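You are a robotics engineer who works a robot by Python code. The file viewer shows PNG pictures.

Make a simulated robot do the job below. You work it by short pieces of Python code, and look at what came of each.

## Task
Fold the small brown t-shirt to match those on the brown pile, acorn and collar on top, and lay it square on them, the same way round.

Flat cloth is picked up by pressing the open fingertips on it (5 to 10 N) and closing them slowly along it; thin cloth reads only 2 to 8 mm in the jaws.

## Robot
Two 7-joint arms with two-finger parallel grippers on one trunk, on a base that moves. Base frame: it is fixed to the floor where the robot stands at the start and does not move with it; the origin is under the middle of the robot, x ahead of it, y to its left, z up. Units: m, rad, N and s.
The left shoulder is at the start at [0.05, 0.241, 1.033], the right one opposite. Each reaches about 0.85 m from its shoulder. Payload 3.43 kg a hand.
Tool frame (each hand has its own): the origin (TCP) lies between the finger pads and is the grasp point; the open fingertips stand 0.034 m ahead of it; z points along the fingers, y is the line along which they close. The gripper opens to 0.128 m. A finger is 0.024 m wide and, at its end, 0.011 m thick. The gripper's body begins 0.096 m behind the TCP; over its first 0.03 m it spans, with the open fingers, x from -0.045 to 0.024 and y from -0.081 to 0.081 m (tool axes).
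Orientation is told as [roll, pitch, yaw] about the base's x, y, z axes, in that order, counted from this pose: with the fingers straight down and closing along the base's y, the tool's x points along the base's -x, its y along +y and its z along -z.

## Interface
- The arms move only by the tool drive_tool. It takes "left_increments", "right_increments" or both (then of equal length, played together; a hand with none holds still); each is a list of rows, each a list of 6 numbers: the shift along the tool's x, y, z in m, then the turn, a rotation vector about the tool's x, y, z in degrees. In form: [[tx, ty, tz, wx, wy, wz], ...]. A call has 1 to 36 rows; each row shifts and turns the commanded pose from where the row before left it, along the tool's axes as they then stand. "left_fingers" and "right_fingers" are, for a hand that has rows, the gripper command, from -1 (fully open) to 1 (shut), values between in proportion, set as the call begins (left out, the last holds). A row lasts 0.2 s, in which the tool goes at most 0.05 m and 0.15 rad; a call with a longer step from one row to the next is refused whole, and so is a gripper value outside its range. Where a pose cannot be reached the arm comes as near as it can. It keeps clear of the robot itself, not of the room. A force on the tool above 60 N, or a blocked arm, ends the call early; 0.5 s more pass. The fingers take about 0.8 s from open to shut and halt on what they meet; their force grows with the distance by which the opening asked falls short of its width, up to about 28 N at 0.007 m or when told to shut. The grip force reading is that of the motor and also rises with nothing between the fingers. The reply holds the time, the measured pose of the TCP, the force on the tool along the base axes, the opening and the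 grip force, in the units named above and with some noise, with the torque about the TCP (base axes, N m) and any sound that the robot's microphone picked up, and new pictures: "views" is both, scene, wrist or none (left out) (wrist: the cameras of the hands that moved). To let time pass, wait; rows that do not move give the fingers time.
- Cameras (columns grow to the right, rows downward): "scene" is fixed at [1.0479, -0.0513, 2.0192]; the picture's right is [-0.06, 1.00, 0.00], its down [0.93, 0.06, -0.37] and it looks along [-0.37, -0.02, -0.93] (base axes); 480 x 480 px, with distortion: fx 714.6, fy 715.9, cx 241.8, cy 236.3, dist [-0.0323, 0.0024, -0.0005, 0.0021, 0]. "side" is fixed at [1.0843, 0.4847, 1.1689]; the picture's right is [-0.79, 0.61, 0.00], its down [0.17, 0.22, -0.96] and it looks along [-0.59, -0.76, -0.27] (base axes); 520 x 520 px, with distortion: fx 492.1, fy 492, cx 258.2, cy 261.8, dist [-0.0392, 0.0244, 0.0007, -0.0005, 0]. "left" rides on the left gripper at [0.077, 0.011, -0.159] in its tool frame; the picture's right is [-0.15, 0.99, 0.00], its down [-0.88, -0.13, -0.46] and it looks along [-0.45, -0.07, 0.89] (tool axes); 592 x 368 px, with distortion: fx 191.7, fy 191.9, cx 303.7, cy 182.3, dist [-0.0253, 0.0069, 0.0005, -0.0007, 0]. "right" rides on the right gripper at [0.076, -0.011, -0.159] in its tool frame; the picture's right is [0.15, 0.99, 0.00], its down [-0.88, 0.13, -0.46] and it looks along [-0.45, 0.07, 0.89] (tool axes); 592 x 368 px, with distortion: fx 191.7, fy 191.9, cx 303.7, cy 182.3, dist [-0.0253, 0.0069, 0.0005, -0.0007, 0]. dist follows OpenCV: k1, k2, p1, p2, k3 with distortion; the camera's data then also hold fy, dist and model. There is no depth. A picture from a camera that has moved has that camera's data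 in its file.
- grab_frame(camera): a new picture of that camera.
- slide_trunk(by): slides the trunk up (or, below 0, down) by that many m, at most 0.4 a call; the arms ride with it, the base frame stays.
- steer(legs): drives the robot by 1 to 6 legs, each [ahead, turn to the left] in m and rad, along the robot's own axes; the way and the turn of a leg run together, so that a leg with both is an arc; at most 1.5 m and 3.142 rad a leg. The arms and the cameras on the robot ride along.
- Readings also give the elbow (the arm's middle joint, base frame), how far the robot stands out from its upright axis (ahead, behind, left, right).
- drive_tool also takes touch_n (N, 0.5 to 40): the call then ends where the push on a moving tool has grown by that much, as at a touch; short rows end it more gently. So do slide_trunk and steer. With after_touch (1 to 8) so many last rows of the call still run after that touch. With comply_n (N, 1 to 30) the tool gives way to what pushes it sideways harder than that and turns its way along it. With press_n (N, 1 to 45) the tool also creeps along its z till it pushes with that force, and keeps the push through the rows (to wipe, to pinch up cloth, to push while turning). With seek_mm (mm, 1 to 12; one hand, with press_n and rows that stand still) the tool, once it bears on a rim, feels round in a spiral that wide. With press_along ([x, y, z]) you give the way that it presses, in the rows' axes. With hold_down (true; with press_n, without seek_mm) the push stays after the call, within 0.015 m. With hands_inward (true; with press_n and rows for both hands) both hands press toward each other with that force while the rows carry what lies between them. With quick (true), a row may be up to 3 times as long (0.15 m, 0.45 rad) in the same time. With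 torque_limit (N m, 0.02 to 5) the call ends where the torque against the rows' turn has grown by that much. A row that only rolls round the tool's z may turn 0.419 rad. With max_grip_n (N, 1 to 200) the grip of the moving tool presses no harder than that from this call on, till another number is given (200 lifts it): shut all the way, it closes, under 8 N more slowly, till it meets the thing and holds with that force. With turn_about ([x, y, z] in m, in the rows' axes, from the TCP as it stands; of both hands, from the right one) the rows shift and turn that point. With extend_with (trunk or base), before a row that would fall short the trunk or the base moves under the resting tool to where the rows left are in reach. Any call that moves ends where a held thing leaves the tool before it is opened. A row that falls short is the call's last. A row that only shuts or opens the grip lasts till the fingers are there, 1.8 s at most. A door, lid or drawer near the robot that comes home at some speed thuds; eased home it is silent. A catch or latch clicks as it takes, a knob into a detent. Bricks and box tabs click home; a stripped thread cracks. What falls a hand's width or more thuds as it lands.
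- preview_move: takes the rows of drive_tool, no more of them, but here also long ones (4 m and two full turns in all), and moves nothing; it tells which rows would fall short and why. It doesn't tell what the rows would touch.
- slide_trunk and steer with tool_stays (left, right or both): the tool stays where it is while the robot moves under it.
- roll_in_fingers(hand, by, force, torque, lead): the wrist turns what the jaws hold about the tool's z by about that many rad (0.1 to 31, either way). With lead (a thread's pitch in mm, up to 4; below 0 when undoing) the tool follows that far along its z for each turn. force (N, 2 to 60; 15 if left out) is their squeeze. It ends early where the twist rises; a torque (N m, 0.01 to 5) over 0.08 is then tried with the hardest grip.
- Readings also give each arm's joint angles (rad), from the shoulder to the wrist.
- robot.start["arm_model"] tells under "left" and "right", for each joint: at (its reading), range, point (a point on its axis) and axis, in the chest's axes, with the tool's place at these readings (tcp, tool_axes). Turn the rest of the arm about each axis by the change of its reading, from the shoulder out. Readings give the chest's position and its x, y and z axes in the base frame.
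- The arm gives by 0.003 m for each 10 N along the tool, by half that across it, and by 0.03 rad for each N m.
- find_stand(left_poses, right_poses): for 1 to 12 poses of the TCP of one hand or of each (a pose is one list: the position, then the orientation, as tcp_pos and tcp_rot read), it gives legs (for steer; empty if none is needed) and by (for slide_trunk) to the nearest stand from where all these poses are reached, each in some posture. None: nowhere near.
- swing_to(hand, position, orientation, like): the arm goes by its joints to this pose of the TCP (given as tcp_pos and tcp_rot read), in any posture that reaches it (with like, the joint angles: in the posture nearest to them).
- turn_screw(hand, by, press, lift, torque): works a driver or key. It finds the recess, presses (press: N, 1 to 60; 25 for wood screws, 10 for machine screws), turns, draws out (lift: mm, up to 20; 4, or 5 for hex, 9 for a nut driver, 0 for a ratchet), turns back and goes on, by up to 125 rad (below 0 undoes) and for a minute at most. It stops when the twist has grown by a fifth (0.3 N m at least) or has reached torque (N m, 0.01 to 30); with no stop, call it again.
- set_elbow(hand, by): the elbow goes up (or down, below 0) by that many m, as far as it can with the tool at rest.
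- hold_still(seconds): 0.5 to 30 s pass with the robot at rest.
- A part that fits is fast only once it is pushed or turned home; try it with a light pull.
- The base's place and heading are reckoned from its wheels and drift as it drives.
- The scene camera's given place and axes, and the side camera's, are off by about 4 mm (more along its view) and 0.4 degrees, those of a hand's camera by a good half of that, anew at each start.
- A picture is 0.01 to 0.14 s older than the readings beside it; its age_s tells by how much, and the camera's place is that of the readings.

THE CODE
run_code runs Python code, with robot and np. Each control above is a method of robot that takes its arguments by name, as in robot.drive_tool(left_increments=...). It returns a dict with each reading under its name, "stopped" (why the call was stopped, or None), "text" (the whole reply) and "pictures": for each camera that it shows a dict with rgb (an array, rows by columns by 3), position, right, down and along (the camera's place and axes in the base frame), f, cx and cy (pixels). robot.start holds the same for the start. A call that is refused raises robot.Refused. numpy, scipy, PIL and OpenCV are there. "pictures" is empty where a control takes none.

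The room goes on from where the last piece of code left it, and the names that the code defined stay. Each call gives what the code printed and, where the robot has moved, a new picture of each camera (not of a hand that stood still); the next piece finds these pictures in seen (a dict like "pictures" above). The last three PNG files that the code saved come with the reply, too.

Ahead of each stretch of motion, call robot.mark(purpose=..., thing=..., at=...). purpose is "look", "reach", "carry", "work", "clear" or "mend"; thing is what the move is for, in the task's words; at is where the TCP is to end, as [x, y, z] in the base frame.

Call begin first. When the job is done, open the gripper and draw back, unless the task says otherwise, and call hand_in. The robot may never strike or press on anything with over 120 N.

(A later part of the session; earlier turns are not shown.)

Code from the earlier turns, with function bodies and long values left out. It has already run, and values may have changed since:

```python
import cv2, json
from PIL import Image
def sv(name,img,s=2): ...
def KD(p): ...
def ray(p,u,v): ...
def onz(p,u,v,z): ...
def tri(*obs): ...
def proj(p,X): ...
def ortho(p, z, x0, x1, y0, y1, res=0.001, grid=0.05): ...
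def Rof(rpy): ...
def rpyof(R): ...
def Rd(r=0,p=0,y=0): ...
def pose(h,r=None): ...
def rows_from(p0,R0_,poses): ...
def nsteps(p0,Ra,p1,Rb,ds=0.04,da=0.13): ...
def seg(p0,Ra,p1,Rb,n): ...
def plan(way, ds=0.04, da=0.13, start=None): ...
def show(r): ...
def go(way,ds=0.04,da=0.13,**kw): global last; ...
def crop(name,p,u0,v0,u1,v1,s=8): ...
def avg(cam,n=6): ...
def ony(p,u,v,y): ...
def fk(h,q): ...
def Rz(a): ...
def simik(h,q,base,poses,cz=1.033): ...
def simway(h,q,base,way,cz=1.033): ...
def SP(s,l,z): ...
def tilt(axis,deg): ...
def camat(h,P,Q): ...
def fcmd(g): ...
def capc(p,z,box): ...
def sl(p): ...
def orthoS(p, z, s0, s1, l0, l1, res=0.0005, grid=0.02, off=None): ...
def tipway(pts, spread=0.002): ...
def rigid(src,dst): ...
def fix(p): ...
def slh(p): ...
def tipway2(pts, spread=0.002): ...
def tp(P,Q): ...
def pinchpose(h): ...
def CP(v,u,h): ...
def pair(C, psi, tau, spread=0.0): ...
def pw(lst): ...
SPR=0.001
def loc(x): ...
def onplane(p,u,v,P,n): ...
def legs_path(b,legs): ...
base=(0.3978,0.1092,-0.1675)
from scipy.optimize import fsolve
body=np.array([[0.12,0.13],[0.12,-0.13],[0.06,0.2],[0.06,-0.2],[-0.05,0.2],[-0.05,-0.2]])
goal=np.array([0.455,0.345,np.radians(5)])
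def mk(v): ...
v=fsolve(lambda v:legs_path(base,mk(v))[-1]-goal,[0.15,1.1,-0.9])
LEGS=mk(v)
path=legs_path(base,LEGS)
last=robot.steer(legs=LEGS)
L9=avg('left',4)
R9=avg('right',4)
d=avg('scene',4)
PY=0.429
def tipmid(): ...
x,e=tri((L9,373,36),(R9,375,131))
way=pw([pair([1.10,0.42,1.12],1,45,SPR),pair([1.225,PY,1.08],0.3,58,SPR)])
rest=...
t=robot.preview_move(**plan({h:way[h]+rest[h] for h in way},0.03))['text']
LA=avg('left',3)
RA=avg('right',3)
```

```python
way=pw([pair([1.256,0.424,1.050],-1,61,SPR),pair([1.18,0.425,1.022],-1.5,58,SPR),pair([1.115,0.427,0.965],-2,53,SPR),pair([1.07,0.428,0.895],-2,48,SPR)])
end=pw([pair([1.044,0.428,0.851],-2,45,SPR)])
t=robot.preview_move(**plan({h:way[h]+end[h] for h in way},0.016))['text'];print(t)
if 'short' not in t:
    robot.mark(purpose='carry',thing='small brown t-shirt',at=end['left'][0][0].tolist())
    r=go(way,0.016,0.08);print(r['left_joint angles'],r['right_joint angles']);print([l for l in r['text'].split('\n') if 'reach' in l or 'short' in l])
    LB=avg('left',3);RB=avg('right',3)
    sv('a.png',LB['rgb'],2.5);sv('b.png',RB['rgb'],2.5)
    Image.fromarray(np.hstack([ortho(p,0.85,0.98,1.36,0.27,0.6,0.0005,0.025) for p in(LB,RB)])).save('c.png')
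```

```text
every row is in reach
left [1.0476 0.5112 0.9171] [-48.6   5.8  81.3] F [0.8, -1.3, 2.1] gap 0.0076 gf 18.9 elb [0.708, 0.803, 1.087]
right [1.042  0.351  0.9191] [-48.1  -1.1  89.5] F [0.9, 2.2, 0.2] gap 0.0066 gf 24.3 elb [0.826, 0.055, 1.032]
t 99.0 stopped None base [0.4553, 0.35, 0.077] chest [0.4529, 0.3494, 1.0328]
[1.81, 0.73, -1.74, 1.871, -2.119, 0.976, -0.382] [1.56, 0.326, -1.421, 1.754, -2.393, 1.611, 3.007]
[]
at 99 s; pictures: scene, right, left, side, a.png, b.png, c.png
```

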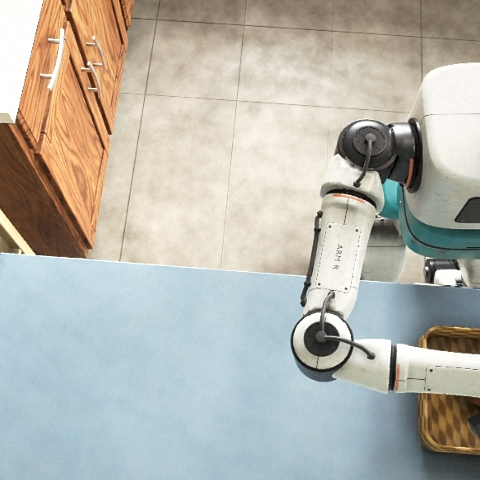

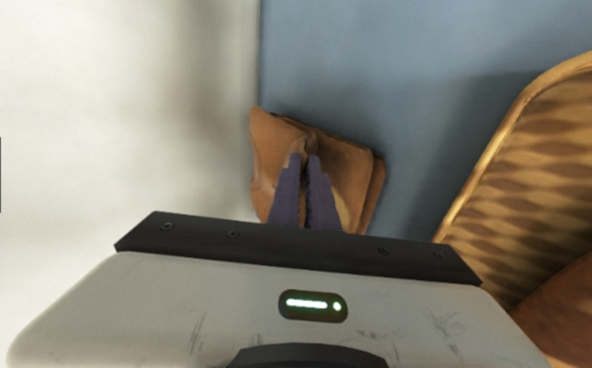

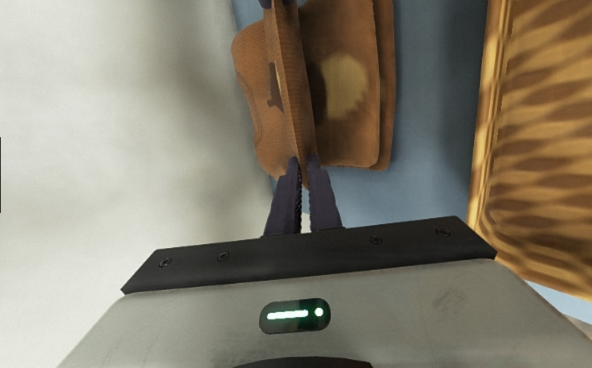

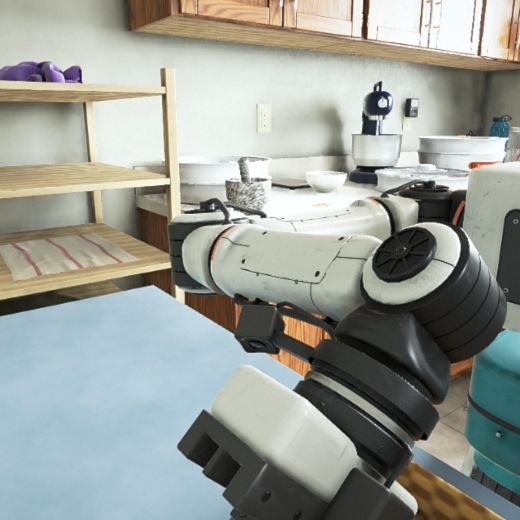

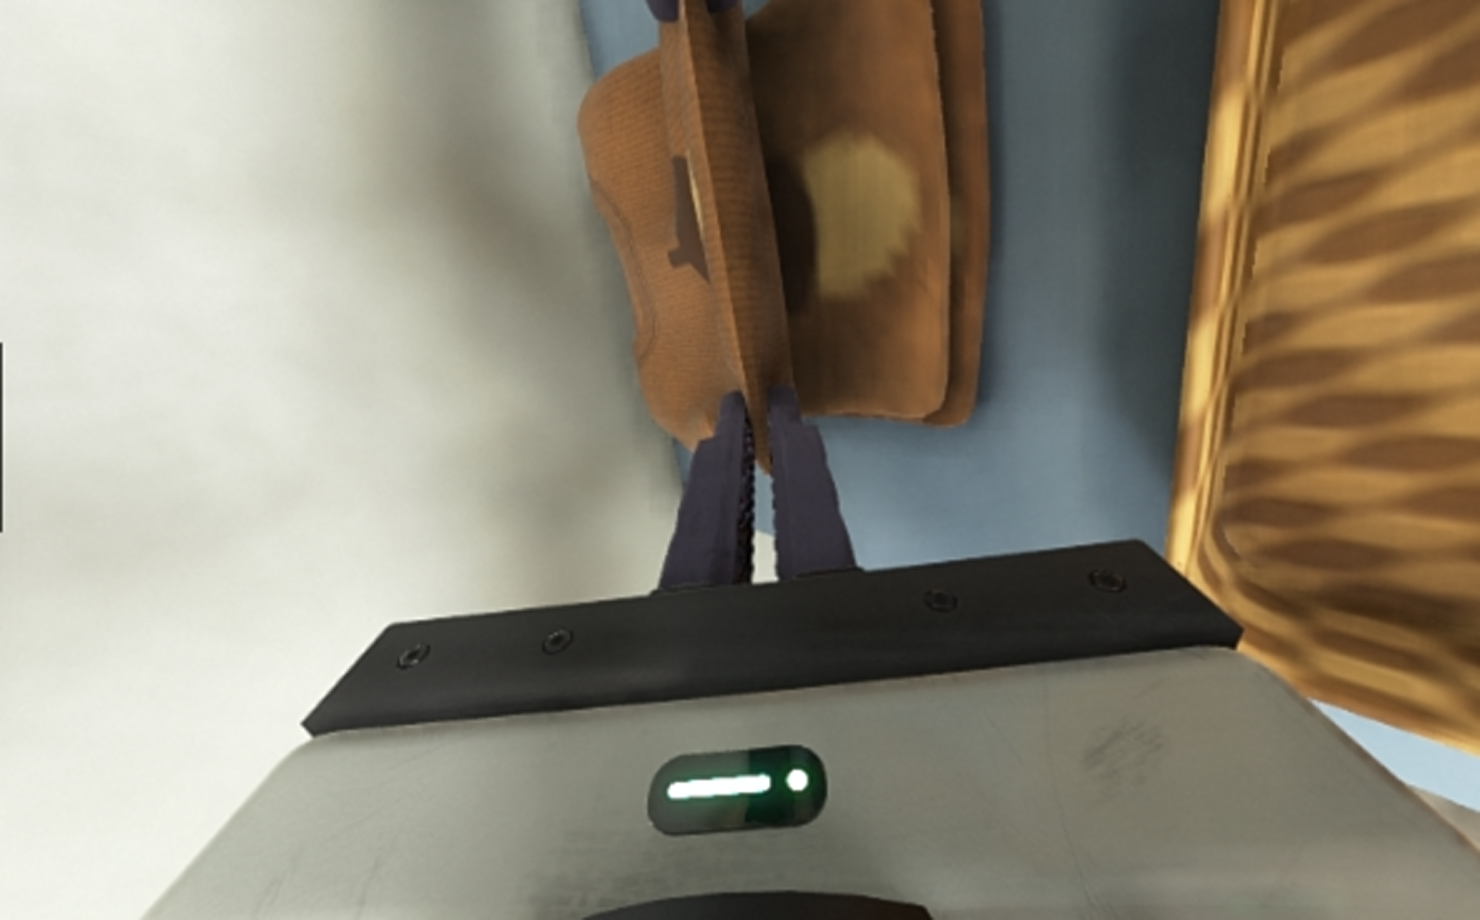

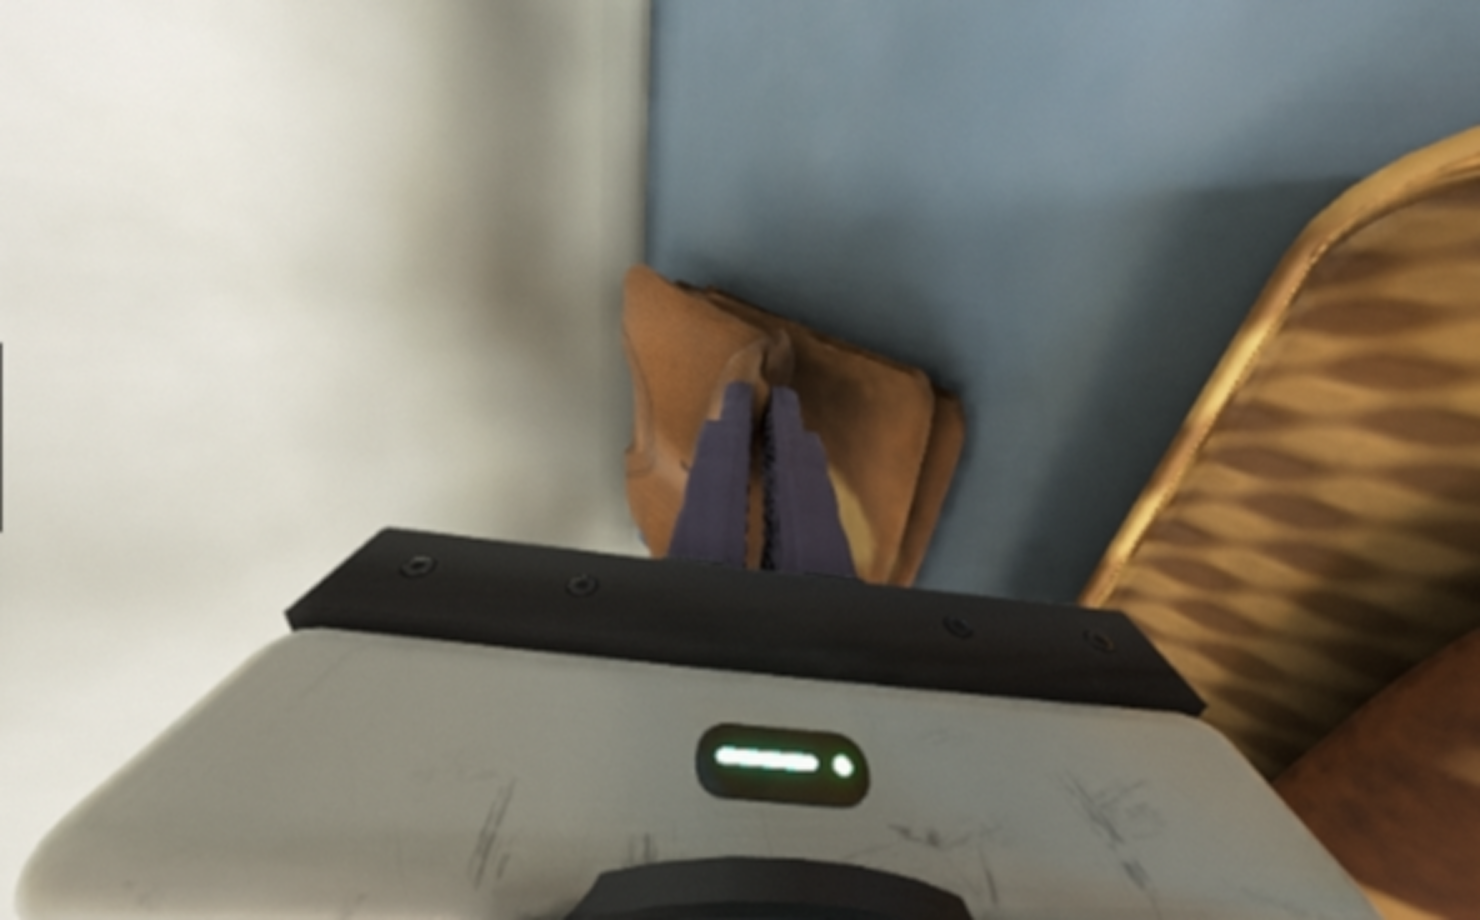

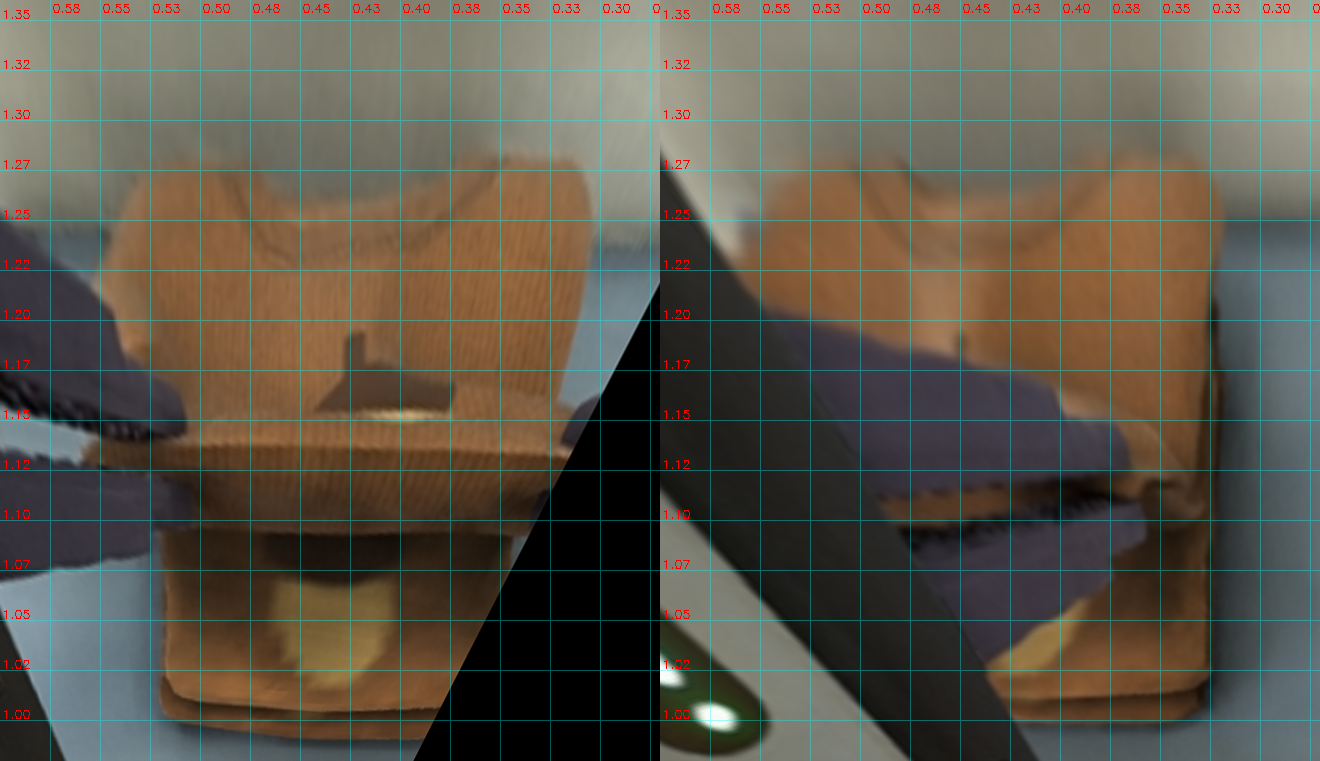

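```python
end=pw([pair([1.052,0.428,0.865],-2,45,SPR),pair([1.044,0.428,0.851],-2,43,SPR)])
t=robot.preview_move(**plan(end,0.012))['text'];print(t)
if 'short' not in t:
    r=go(end,0.012,0.08);print(r['left_joint angles'],r['right_joint angles']);print([l for l in r['text'].split('\n') if 'reach' in l or 'short' in l])
    LC=avg('left',3);RC=avg('right',3)
    sv('a.png',LC['rgb'],2.5);sv('b.png',RC['rgb'],2.5)
    Image.fromarray(np.hstack([ortho(p,0.85,0.98,1.36,0.27,0.6,0.0005,0.025) for p in(LC,RC)])).save('c.png')
```

```text
every row is in reach
left [1.0244 0.5102 0.8785] [-43.5   6.8  82. ] F [2.2, -1.9, 4.9] gap 0.0079 gf 20.2 elb [0.707, 0.806, 1.076]
right [1.0185 0.3514 0.8774] [-43.5  -1.7  89. ] F [1.1, 0.8, 2.9] gap 0.0069 gf 25.1 elb [0.824, 0.055, 0.997]
t 100.4 stopped None base [0.4554, 0.35, 0.077] chest [0.4527, 0.3493, 1.0331]
[1.768, 0.744, -1.761, 1.913, -2.098, 0.99, -0.36] [1.436, 0.323, -1.372, 1.798, -2.424, 1.663, 3.019]
[]
at 101 s; pictures: scene, right, left, side, a.png, b.png, c.png
```

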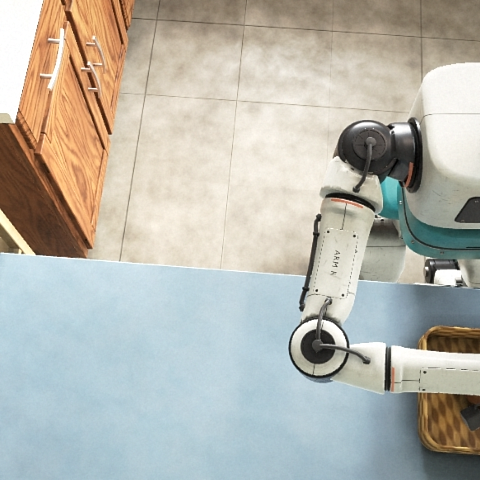

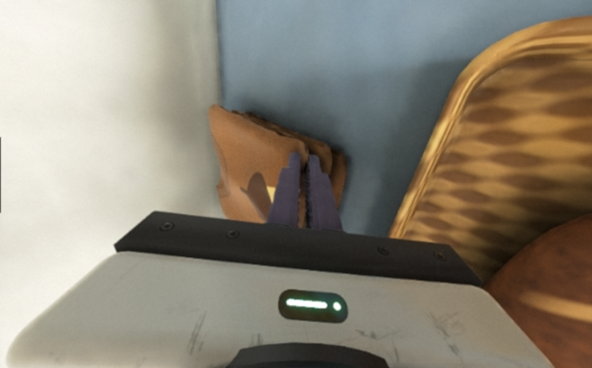

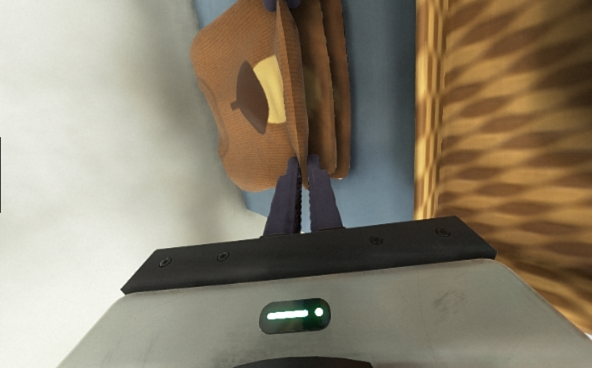

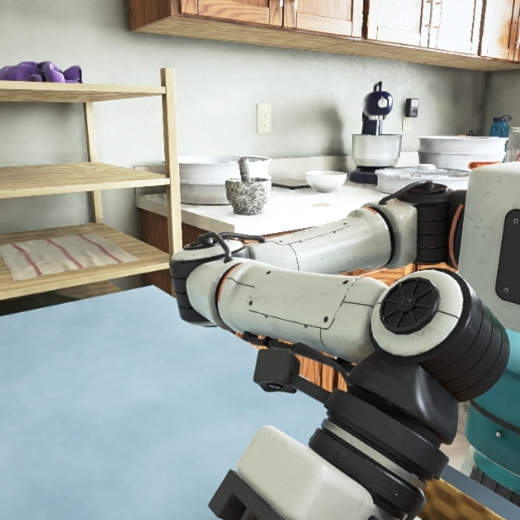

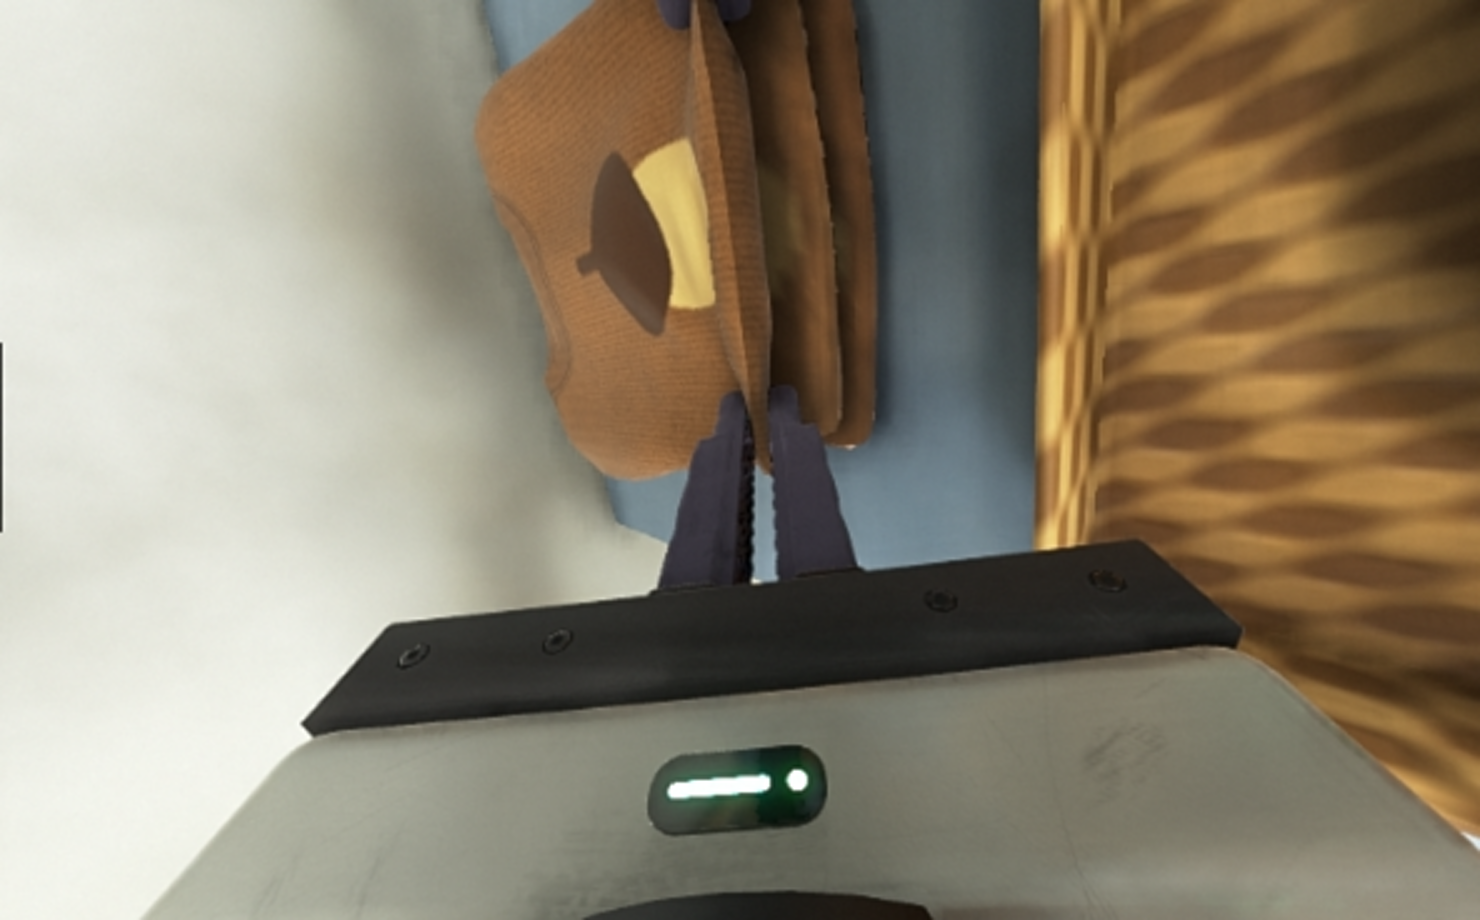

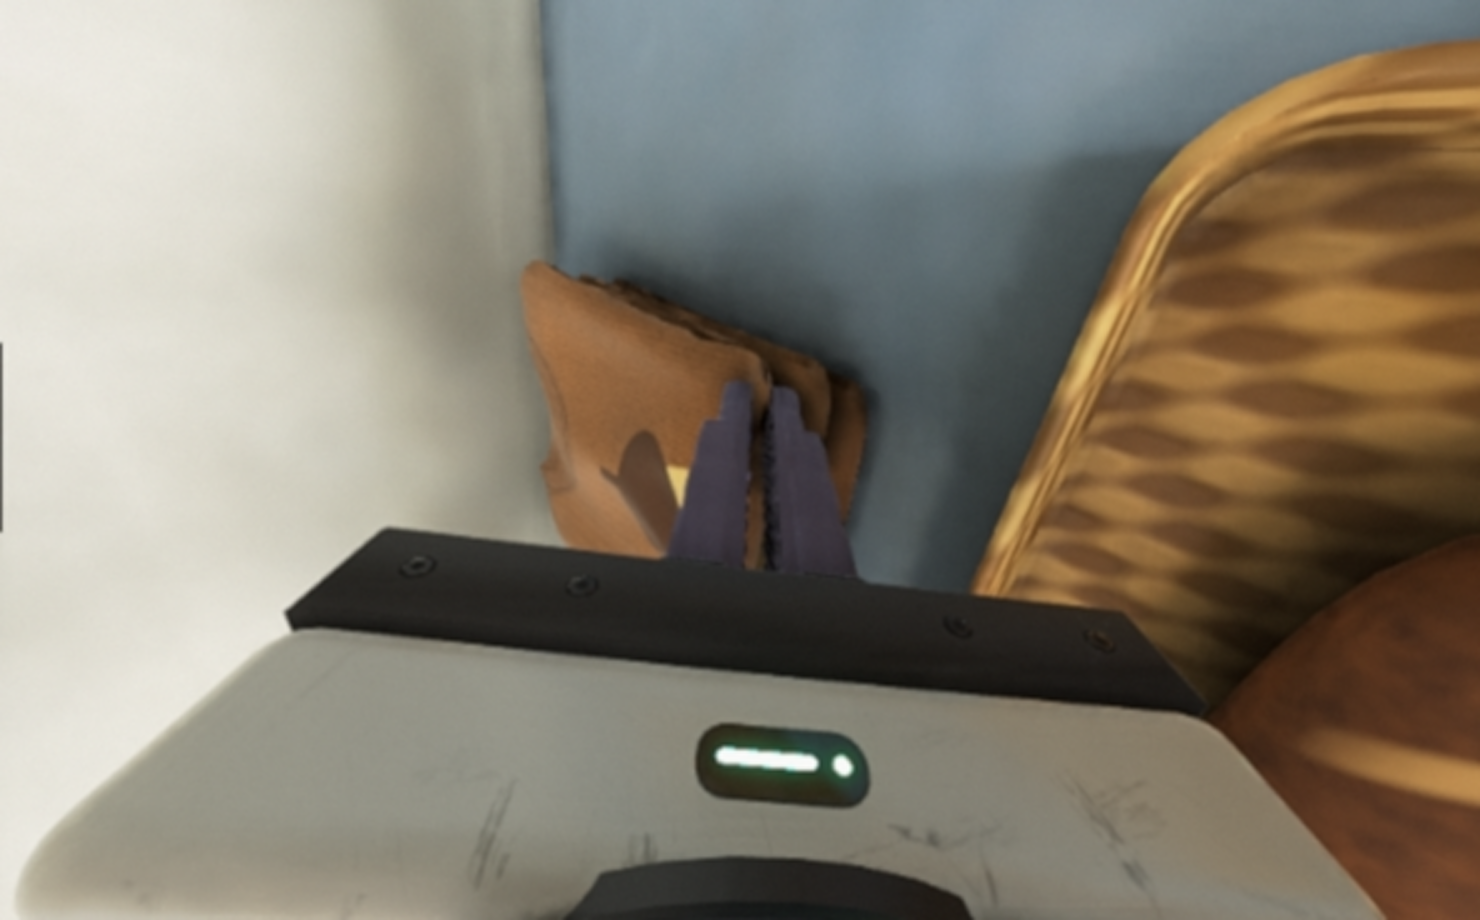

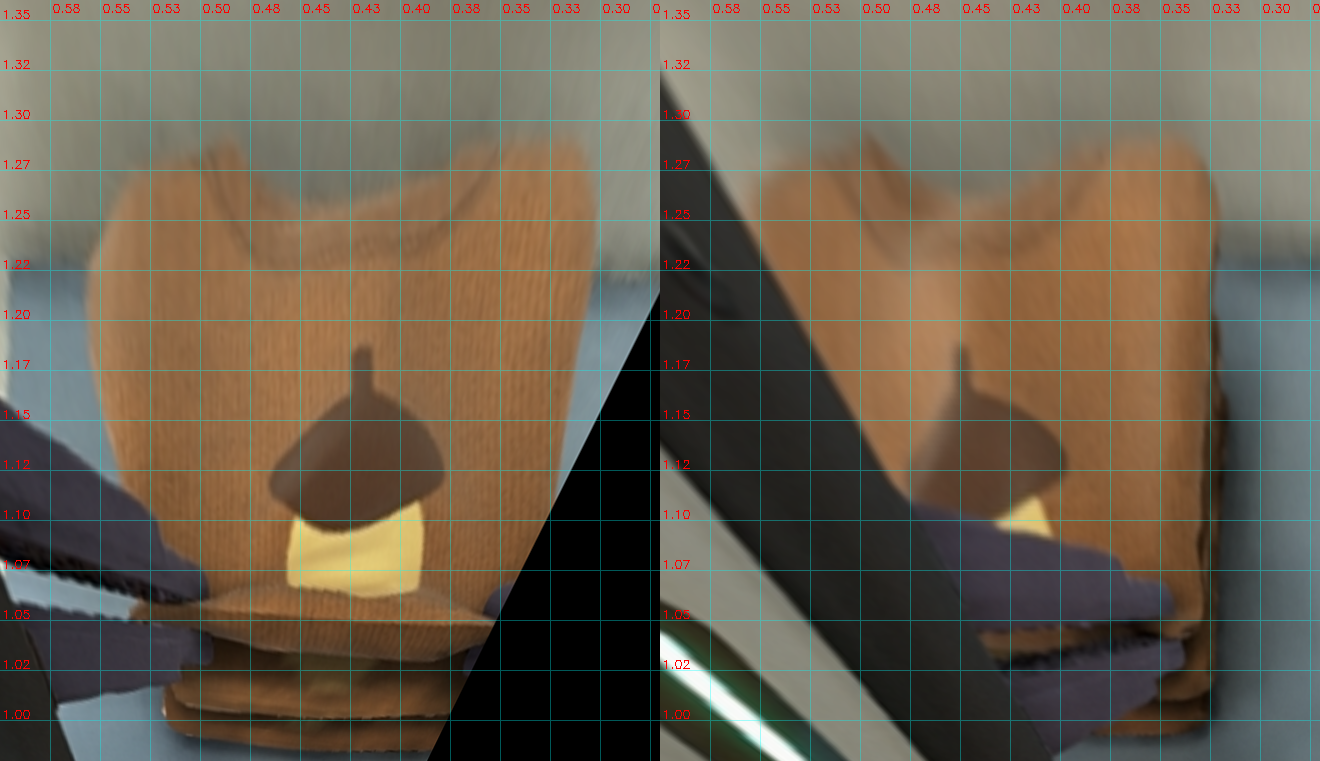

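```python
def t2(n,l,r_):
    x,e=tri((LC,l[0]/2.5-.3,l[1]/2.5-.3),(RC,r_[0]/2.5-.3,r_[1]/2.5-.3));print(n,np.round(x,4),e)
t2('stem',(578,265),(602,470));t2('collar left',(545,380),(541,468));t2('shoulder right',(478,115),(528,266));t2('cap right',(614,152),(648,430))
print(last['left_moment'],last['right_moment'],tipmid())
Image.fromarray(np.hstack([ortho(p,0.835,0.96,1.12,0.30,0.56,0.0004,0.02) for p in(LB,RB)])).save('a.png')
for p in(LB,LC):print(np.round(p['position'],3))
# top shirt's near edge: seen in RA, LB and LC
for z in(0.82,0.83,0.84):print(z,onz(LB,947/2.5,220/2.5,z),onz(LC,833/2.5,240/2.5,z),onz(RA,*proj(RA,[1.021,0.43,0.835])[0][0],z))
```

```text
stem [1.1471 0.4243 0.8698] [0.0008, 0.0008]
collar left [1.2689 0.4836 0.8574] [0.0007, 0.0007]
shoulder right [1.2359 0.3214 0.8647] [0.0009, 0.0009]
cap right [1.1079 0.3842 0.8616] [0.0029, 0.0029]
[0.16, 0.05, 0.4] [0.09, -0.12, 0.19] [1.04453524 0.42788152 0.85337494]
[0.911 0.465 1.021]
[0.898 0.465 0.994]
0.82 [1.02192429 0.4418428  0.82      ] [1.0222267  0.44084794 0.82      ] [1.01896862 0.43677177 0.82      ]
0.83 [1.01642333 0.44300924 0.83      ] [1.01510934 0.4422156  0.83      ] [1.02035978 0.43224184 0.83      ]
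0.84 [1.01092237 0.44417569 0.84      ] [1.00799198 0.44358327 0.84      ] [1.02175095 0.4277119  0.84      ]
at 101 s; pictures: a.png
```

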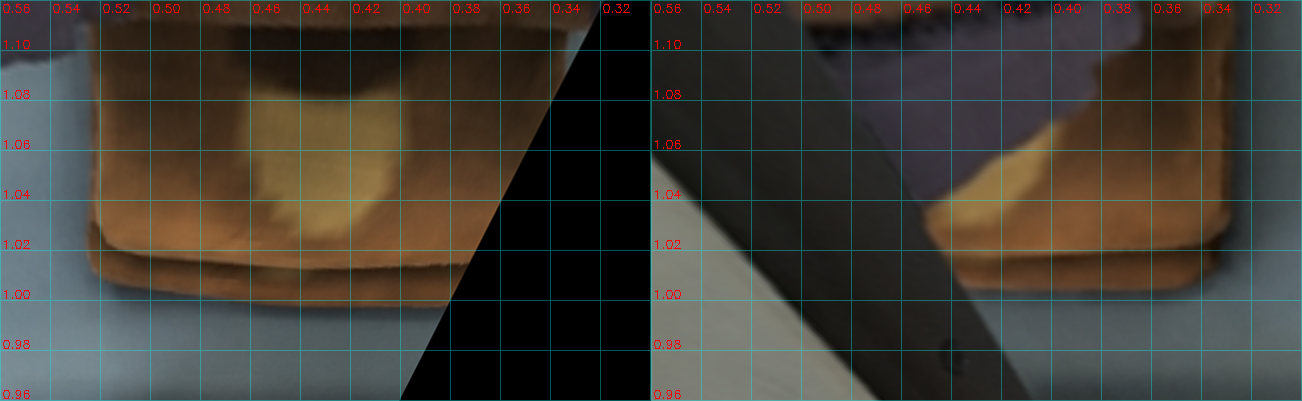

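```python
rel1=pw([pair([1.0475,0.429,0.857],-2,43,SPR),pair([1.050,0.430,0.8605],-2,43,SPR),pair([1.050,0.430,0.861],-2,43,SPR)])
out=pw([pair([1.022,0.430,0.884],-2,43,SPR),pair([1.0,0.430,0.93],-2,38,0.005)])
t=robot.preview_move(**plan({h:rel1[h]+out[h] for h in rel1},0.015))['text'];print(t)
if 'short' not in t:
    robot.mark(purpose='clear',thing='small brown t-shirt',at=out['left'][-1][0].tolist())
    r=go(rel1,0.015,left_fingers=fcmd(0.026),right_fingers=fcmd(0.026))
    r=go(out,0.013);print([l for l in r['text'].split('\n') if 'reach' in l or 'short' in l])
    LD=avg('left',3);RD=avg('right',3)
    sv('a.png',LD['rgb'],2.5);sv('b.png',RD['rgb'],2.5)
    Image.fromarray(np.hstack([ortho(p,0.858,0.96,1.34,0.27,0.6,0.0005,0.025) for p in(LD,RD)])).save('c.png')
```

```text
every row is in reach
left [1.0294 0.5128 0.883 ] [-43.1   6.5  81.5] F [0.4, -2.1, 1.5] gap 0.0257 gf 0.0 elb [0.707, 0.805, 1.079]
right [1.0239 0.3529 0.8835] [-42.5  -1.6  89.4] F [0.0, -1.0, -0.9] gap 0.0257 gf 0.1 elb [0.825, 0.057, 1.001]
t 101.6 stopped None base [0.4553, 0.35, 0.077] chest [0.4529, 0.3494, 1.0328]
left [0.9823 0.5154 0.9562] [-38.6   6.9  82.6] F [0.4, -1.5, 1.0] gap 0.0257 gf 0.1 elb [0.687, 0.814, 1.117]
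right [0.9765 0.3491 0.9574] [-38.2  -1.4  89.7] F [0.7, 0.0, -0.2] gap 0.0257 gf 0.0 elb [0.828, 0.065, 1.034]
t 103.8 stopped None base [0.4553, 0.35, 0.077] chest [0.453, 0.3494, 1.0336]
[]
at 104 s; pictures: scene, right, left, side, a.png, b.png, c.png
```

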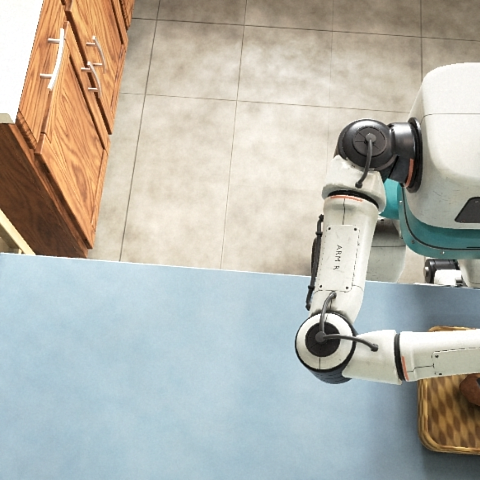

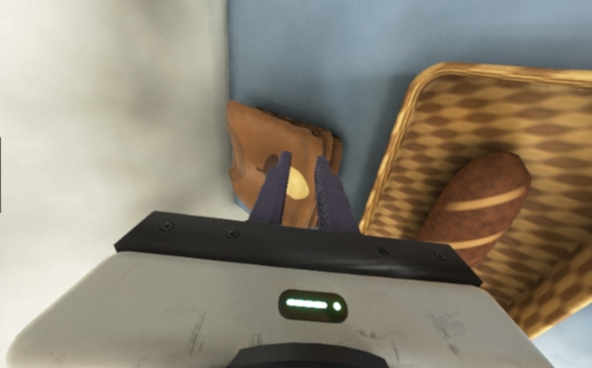

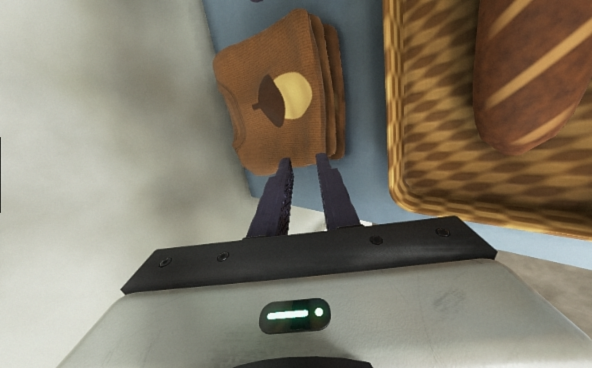

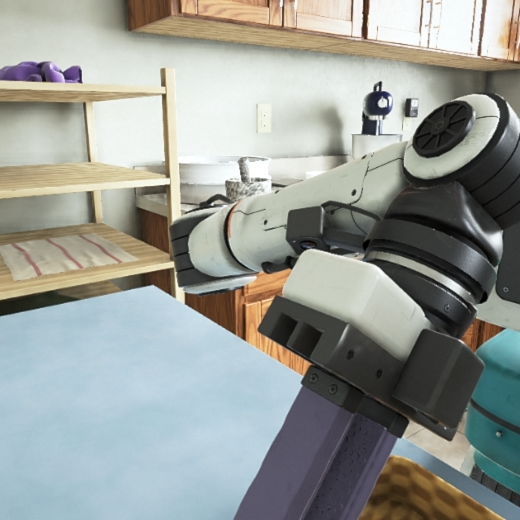

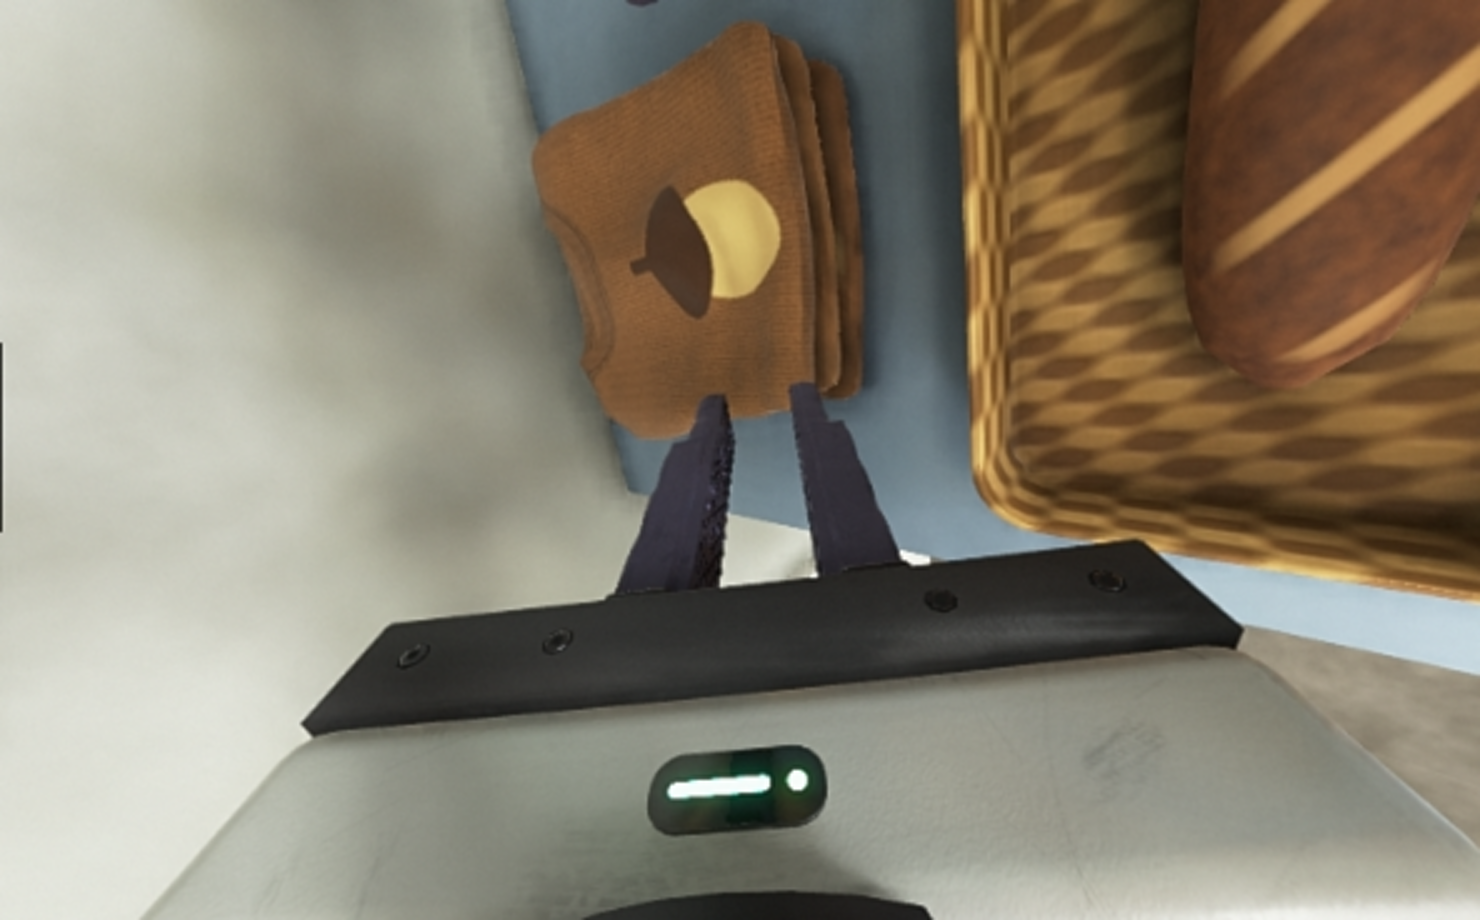

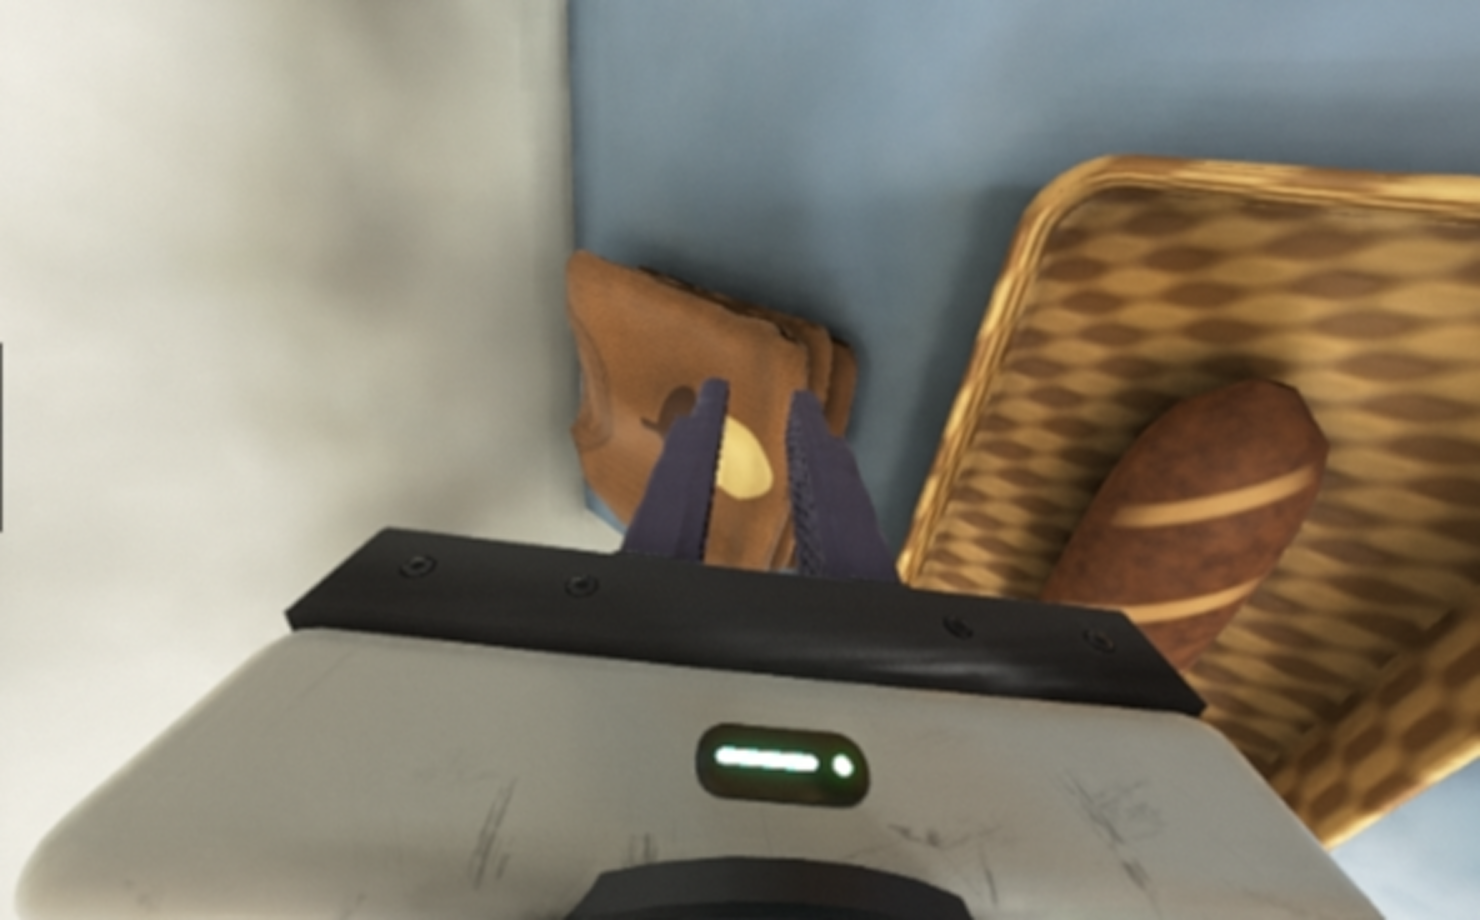

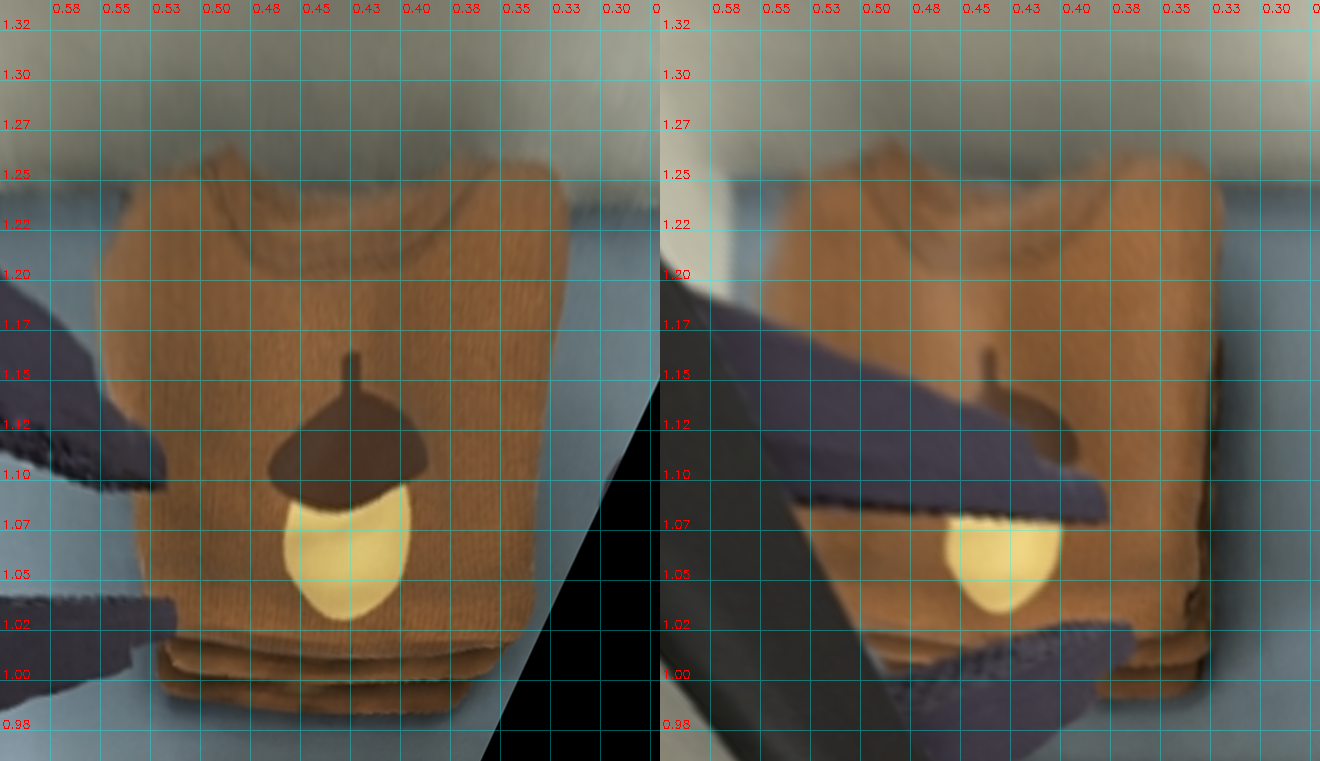

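```python
out2=pw([pair([1.04,0.44,1.06],0,20,0.02)])
t=robot.preview_move(**plan(out2,0.025))['text'];print(t)
if 'short' not in t:
    robot.mark(purpose='clear',thing='small brown t-shirt',at=out2['left'][-1][0].tolist())
    r=go(out2,0.025,left_fingers=-1,right_fingers=-1)
    LE=avg('left',5);RE=avg('right',5)
    crop('a.png',LE,160,0,400,210,5);crop('b.png',RE,160,40,400,240,5)
    ims=[]
    for p in(LE,RE):
        im=ortho(p,0.855,0.96,1.32,0.27,0.6,0.0005,0.025)
        ol=np.array([[1.02,0.335],[1.015,0.43],[1.02,0.522],[1.235,0.531],[1.248,0.50],[1.259,0.485],[1.245,0.432],[1.259,0.379],[1.248,0.36],[1.242,0.328]])
        cv2.polylines(im,[np.stack([(0.6-ol[:,1])/0.0005,(1.32-ol[:,0])/0.0005],1).astype(np.int32)],True,(0,255,0),1);ims.append(im)
    Image.fromarray(np.hstack(ims)).save('c.png')
```

```text
every row is in reach
left [1.0295 0.5417 1.0923] [-19.8   8.5  86.9] F [1.1, 0.3, 1.3] gap 0.1277 gf 0.2 elb [0.725, 0.725, 1.18]
right [1.0291 0.3436 1.0919] [-19.4  -1.6  90.5] F [0.4, 0.1, -0.9] gap 0.1274 gf 0.1 elb [0.8, 0.121, 1.168]
t 105.5 stopped None base [0.4553, 0.35, 0.077] chest [0.4529, 0.3496, 1.0328]
at 105 s; pictures: scene, right, left, side, a.png, b.png, c.png
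```

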